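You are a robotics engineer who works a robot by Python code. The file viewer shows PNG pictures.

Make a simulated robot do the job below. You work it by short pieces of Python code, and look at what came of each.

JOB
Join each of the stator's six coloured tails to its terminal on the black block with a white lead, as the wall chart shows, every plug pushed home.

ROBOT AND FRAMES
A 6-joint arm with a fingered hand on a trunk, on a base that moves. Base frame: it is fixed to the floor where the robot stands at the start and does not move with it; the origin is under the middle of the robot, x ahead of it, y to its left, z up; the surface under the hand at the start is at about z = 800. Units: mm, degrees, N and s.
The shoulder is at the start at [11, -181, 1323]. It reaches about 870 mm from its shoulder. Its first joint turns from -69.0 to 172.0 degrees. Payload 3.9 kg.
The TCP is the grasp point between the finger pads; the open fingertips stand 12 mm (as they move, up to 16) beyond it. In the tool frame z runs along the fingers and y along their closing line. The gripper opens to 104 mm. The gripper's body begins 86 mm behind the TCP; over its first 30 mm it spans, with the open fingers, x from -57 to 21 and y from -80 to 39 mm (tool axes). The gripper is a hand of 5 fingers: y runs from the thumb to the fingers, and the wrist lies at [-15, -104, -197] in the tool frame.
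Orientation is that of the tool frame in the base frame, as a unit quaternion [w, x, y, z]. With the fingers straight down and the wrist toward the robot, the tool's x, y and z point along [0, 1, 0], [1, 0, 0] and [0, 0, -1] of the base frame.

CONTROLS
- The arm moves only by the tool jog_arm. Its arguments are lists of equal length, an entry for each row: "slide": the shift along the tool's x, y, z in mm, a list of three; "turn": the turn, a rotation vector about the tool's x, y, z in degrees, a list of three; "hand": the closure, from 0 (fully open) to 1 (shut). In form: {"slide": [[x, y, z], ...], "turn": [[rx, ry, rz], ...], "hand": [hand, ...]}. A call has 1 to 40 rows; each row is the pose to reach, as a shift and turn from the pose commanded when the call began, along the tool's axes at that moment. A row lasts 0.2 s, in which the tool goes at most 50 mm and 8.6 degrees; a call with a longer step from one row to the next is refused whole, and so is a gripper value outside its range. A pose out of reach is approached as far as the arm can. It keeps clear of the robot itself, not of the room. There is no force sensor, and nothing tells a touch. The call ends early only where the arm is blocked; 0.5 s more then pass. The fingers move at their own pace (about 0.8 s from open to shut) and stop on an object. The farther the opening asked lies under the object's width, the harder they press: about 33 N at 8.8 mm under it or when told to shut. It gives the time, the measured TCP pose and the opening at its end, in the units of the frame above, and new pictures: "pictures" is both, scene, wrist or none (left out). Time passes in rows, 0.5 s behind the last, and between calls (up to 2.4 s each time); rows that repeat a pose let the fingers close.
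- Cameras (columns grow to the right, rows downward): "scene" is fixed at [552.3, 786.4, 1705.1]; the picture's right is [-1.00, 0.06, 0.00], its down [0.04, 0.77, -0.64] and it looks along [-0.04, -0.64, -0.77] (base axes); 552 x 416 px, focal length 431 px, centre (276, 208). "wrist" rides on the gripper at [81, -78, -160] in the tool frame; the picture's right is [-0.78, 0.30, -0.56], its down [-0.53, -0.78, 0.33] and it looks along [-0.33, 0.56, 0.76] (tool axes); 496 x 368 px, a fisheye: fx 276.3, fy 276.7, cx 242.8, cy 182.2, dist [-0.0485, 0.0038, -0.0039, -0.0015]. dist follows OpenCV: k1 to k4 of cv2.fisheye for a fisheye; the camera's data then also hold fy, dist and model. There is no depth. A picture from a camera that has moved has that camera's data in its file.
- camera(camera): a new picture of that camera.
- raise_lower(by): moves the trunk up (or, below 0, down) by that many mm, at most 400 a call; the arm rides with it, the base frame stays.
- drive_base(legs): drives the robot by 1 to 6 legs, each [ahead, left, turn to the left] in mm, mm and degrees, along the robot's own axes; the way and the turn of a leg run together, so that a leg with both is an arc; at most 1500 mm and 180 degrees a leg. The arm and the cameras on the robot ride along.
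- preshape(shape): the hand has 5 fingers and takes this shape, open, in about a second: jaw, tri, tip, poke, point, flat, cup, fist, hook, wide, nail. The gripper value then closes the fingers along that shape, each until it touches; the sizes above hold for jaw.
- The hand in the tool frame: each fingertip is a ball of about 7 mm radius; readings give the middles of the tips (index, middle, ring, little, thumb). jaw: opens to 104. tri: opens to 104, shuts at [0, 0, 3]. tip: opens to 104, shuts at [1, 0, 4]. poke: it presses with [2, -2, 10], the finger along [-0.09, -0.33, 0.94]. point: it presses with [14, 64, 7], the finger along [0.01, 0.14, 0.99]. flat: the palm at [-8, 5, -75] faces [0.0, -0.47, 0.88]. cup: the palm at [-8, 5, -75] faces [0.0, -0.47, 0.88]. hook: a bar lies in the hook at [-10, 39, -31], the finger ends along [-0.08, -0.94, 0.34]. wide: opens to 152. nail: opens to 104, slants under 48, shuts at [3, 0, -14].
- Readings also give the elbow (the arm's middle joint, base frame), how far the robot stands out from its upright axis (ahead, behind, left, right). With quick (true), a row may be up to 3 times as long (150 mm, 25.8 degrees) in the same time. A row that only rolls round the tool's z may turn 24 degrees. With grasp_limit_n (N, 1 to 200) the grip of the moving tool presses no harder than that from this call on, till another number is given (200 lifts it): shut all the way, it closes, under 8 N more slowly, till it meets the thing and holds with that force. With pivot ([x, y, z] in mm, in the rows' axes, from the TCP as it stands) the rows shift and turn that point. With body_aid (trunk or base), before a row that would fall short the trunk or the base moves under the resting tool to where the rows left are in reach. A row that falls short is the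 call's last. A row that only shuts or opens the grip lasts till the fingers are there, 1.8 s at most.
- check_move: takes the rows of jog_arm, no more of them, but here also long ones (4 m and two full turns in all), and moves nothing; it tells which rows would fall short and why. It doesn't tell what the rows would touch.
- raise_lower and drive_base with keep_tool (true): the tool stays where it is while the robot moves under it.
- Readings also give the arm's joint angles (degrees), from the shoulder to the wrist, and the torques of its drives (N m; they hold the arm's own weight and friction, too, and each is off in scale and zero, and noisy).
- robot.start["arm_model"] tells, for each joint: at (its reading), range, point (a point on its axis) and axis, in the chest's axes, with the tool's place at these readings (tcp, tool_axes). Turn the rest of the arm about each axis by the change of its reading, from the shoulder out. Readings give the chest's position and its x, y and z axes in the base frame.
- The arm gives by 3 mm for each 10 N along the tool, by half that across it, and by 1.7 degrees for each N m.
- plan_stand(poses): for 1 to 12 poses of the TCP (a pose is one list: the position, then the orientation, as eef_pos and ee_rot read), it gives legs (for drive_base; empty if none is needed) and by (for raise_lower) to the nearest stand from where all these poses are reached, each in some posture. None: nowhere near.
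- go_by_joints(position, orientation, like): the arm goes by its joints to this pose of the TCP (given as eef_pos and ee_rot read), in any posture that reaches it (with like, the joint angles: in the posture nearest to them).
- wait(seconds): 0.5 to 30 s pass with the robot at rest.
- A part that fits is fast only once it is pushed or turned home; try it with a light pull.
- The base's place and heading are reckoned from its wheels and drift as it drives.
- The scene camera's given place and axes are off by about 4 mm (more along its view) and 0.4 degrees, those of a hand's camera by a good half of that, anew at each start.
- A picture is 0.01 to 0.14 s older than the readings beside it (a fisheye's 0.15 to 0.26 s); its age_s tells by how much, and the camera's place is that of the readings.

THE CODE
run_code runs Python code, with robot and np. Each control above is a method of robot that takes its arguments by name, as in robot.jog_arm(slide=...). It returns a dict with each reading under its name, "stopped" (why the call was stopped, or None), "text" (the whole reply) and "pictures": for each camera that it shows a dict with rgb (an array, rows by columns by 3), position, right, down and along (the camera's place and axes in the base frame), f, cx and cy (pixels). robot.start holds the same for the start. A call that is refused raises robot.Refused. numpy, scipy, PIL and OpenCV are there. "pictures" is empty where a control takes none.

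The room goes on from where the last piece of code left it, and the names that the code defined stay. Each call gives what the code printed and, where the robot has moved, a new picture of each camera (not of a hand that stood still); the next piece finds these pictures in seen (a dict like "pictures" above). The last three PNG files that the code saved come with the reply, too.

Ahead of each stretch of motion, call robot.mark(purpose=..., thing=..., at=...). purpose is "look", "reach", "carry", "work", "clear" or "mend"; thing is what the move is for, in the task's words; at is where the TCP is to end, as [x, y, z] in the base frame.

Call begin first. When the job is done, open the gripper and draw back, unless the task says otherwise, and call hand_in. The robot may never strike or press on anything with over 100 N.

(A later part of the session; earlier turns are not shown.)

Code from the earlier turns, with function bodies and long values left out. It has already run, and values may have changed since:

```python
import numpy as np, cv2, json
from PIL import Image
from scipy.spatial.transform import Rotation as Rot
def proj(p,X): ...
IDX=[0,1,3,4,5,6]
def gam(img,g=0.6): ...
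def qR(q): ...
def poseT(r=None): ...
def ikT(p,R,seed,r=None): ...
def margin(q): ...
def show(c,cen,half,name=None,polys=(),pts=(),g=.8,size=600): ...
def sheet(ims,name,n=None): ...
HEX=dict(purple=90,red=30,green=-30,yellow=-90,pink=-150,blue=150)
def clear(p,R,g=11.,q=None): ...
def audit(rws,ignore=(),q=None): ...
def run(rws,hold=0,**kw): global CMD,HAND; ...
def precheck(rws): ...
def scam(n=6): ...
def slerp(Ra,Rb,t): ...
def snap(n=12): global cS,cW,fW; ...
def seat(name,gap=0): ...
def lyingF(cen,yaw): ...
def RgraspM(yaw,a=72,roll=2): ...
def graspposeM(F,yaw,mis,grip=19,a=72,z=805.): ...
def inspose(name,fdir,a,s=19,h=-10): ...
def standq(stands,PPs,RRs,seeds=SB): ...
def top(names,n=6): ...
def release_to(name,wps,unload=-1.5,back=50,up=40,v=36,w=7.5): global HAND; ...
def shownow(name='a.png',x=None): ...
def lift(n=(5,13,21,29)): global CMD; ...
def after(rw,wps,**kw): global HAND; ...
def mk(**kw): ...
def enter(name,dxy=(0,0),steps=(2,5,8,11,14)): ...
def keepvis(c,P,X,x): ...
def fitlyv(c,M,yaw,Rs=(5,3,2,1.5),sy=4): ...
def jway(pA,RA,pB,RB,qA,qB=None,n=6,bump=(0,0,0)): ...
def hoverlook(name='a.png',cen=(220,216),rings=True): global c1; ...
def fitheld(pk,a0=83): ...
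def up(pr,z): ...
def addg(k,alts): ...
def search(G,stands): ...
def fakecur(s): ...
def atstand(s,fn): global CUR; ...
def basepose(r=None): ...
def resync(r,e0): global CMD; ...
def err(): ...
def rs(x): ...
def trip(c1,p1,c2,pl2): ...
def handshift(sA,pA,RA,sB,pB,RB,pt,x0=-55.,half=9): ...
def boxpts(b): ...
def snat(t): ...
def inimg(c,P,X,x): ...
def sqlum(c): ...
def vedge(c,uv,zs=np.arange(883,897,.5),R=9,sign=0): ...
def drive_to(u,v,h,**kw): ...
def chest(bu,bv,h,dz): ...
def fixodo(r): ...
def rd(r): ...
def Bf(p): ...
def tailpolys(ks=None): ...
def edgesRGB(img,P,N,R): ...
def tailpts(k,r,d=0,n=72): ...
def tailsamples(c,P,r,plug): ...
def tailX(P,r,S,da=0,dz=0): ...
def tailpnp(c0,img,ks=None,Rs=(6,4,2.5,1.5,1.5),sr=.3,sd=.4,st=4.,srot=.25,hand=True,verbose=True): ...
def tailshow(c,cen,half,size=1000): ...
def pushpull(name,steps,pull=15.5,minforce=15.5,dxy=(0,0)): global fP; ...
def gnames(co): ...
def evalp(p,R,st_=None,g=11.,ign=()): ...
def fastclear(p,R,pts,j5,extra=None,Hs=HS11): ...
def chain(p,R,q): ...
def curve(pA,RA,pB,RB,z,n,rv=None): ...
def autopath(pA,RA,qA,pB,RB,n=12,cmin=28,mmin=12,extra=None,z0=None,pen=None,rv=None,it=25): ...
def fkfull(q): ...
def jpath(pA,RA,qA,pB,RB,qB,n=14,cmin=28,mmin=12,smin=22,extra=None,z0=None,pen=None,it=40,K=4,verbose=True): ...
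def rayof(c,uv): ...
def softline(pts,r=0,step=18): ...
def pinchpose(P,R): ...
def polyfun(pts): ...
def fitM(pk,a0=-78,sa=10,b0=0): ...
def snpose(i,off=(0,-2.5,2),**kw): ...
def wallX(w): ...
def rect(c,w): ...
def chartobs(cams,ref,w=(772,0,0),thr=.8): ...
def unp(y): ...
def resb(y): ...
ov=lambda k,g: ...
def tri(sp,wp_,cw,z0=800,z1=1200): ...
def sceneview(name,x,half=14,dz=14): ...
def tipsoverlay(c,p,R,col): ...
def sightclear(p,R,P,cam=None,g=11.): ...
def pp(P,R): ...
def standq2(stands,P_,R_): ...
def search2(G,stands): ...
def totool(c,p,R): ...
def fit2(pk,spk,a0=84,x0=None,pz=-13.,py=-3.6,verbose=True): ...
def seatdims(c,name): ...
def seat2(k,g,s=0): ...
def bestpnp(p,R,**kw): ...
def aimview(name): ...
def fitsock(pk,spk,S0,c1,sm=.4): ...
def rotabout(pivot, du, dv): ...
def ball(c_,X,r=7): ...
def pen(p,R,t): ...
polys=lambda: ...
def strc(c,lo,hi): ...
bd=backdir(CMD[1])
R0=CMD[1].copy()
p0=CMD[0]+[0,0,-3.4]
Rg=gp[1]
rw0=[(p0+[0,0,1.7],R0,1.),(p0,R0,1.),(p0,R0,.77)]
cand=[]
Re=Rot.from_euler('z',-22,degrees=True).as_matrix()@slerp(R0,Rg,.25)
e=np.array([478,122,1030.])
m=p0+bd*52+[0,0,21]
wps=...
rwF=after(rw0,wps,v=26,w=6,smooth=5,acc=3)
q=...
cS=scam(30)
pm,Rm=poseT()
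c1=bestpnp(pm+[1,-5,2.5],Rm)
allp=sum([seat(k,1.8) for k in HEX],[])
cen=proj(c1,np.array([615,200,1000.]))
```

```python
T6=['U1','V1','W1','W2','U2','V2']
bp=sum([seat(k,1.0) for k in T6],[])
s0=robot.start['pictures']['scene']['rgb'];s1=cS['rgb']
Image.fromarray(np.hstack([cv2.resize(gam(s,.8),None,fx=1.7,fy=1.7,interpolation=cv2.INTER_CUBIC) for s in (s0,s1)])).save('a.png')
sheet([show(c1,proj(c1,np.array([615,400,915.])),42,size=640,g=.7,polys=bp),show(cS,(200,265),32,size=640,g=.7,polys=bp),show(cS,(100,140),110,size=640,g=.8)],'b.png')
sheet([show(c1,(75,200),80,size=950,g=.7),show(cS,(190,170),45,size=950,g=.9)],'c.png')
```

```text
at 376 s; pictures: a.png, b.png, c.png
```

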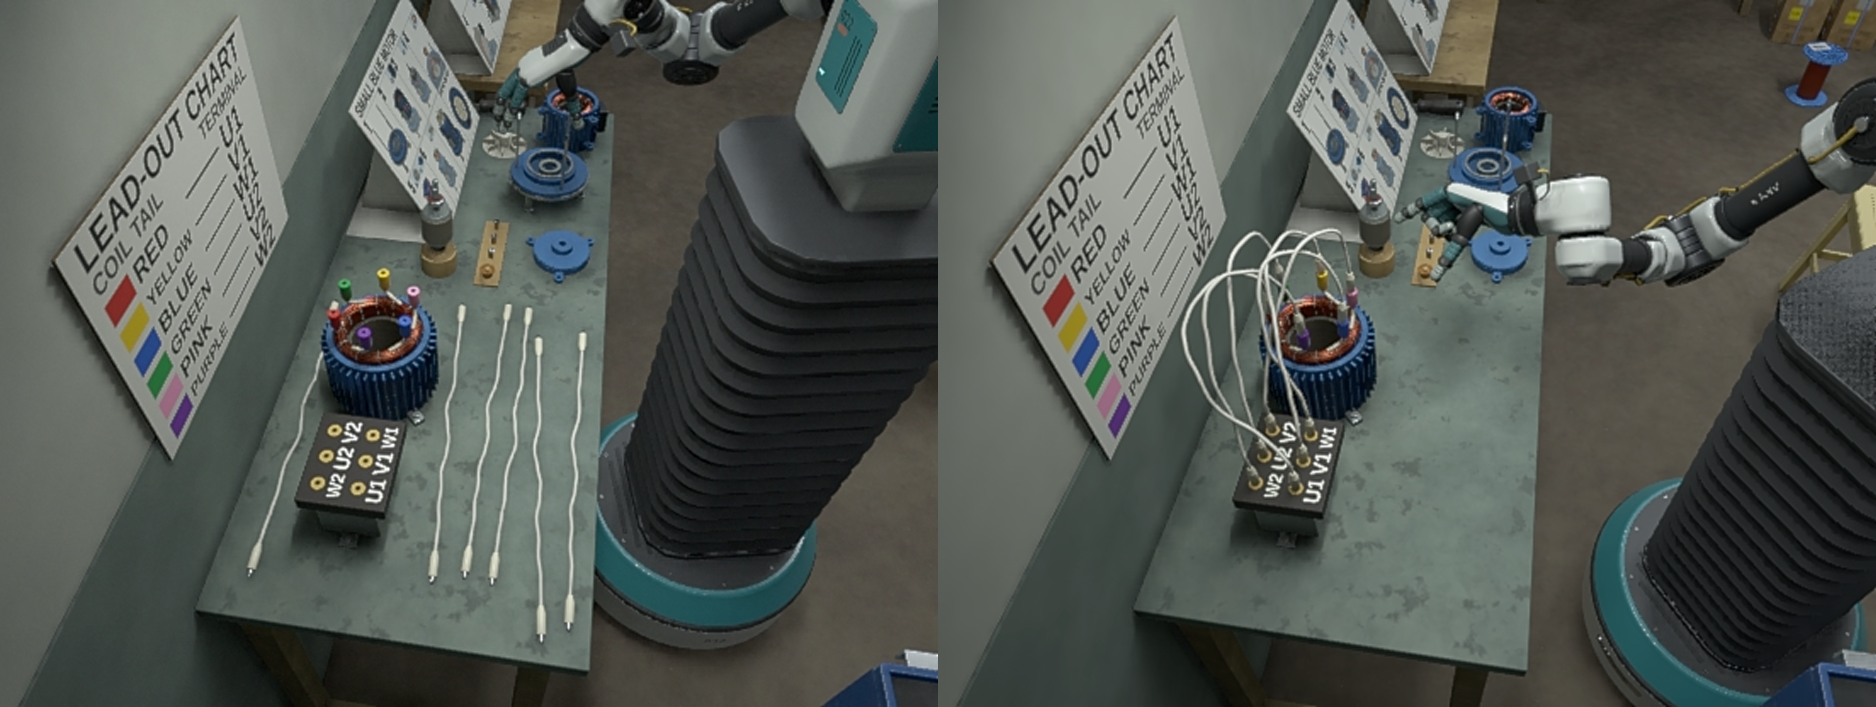

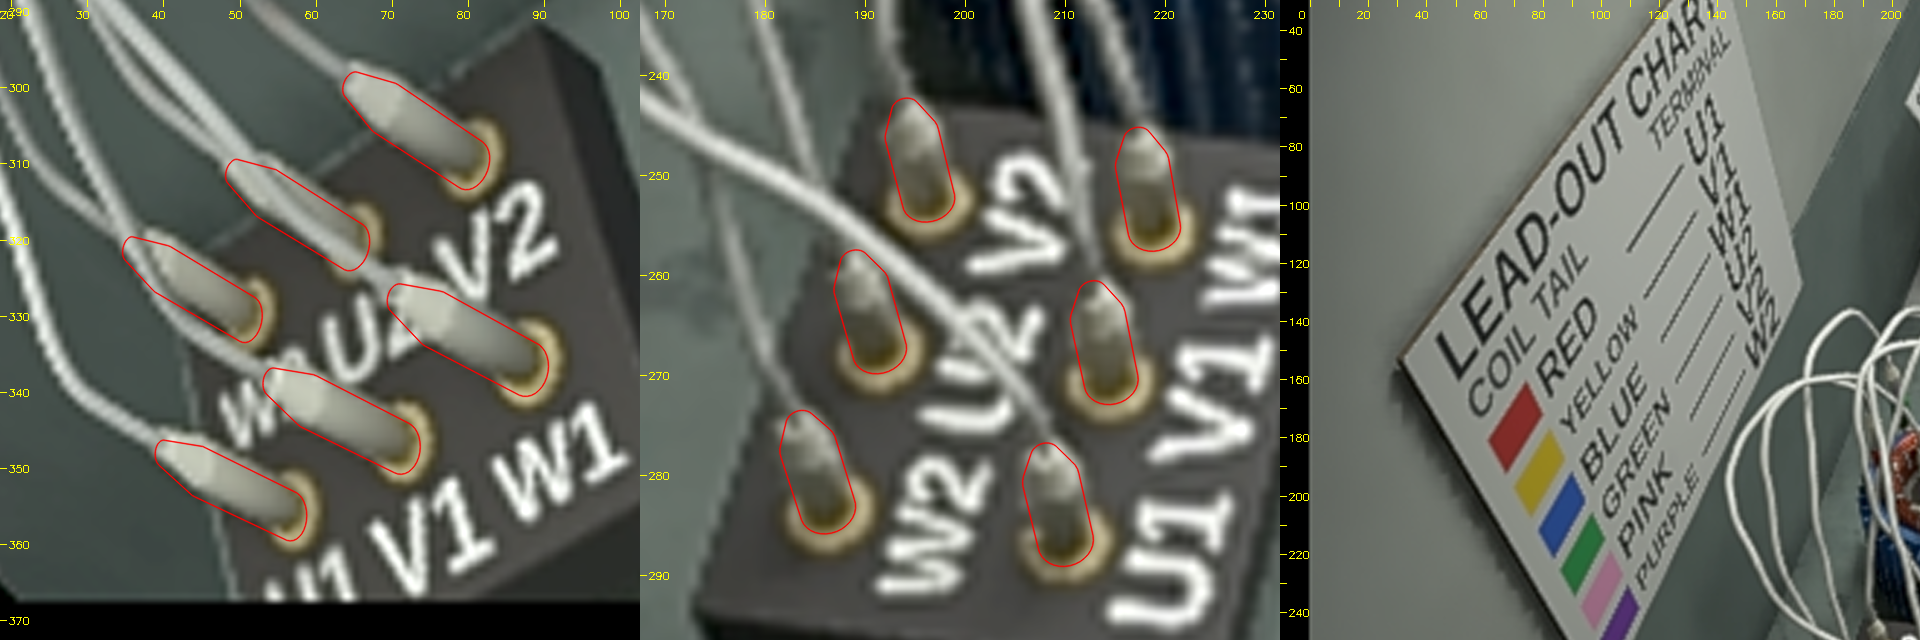

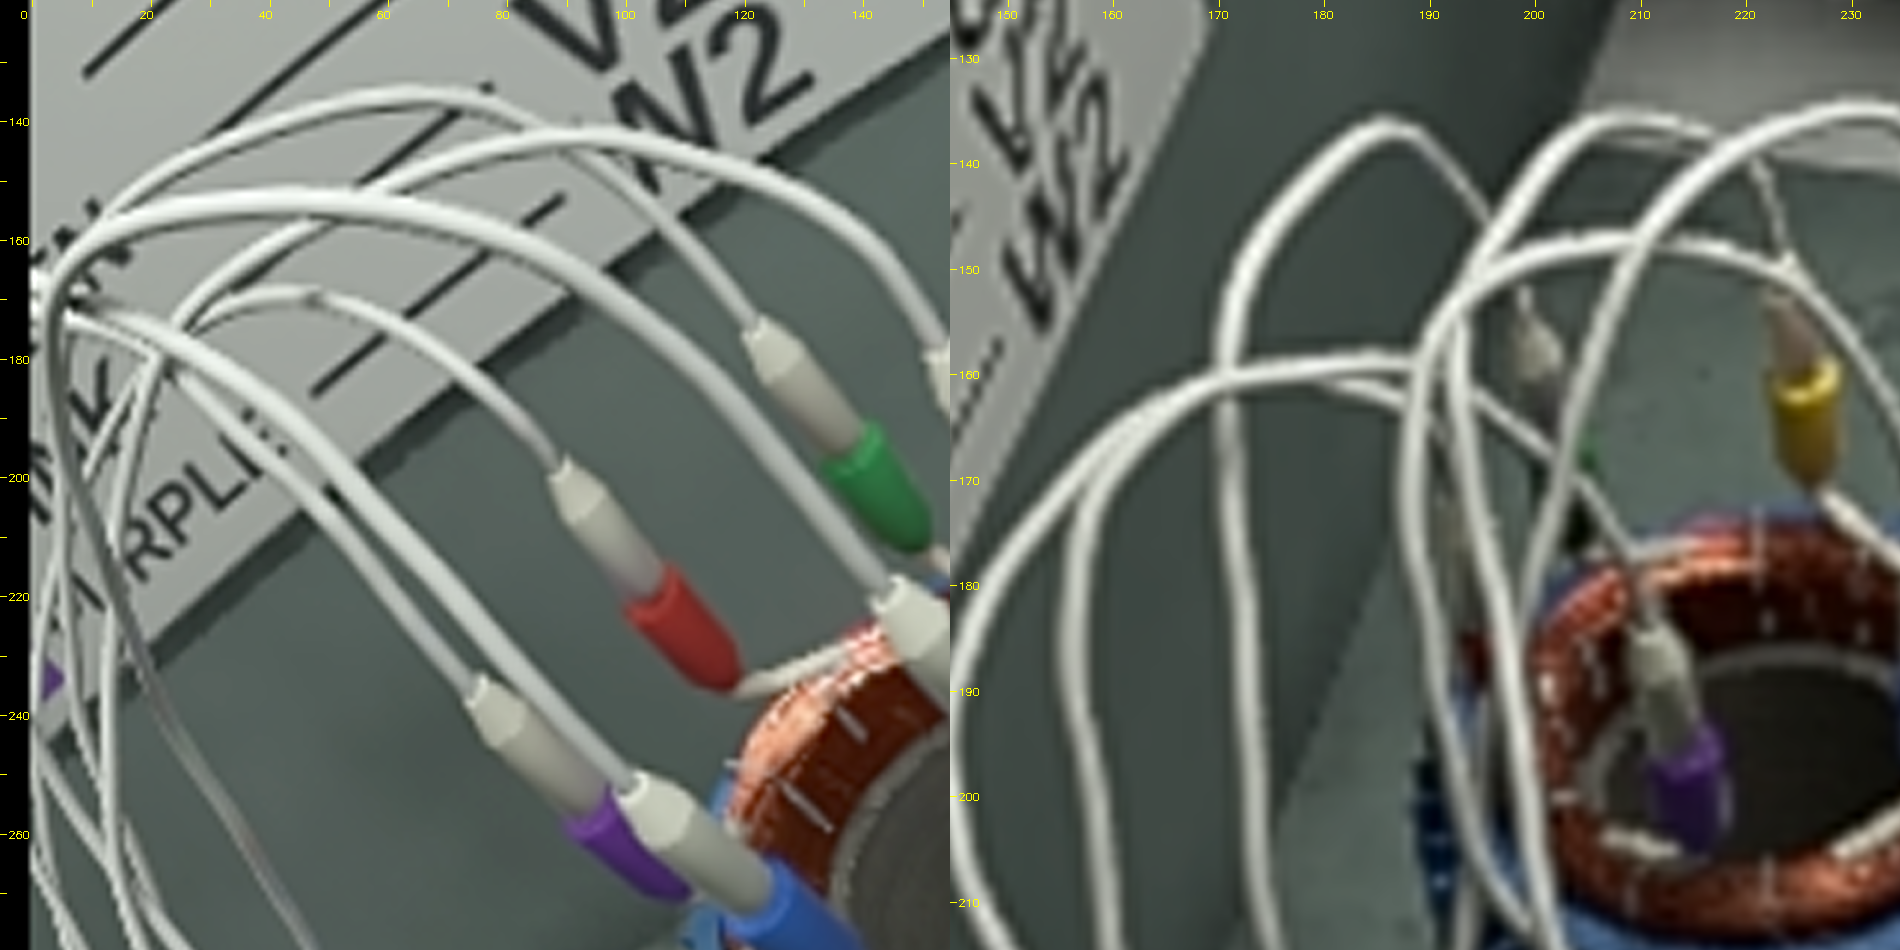

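Request:
hand_in()

```text
Handed in.
```

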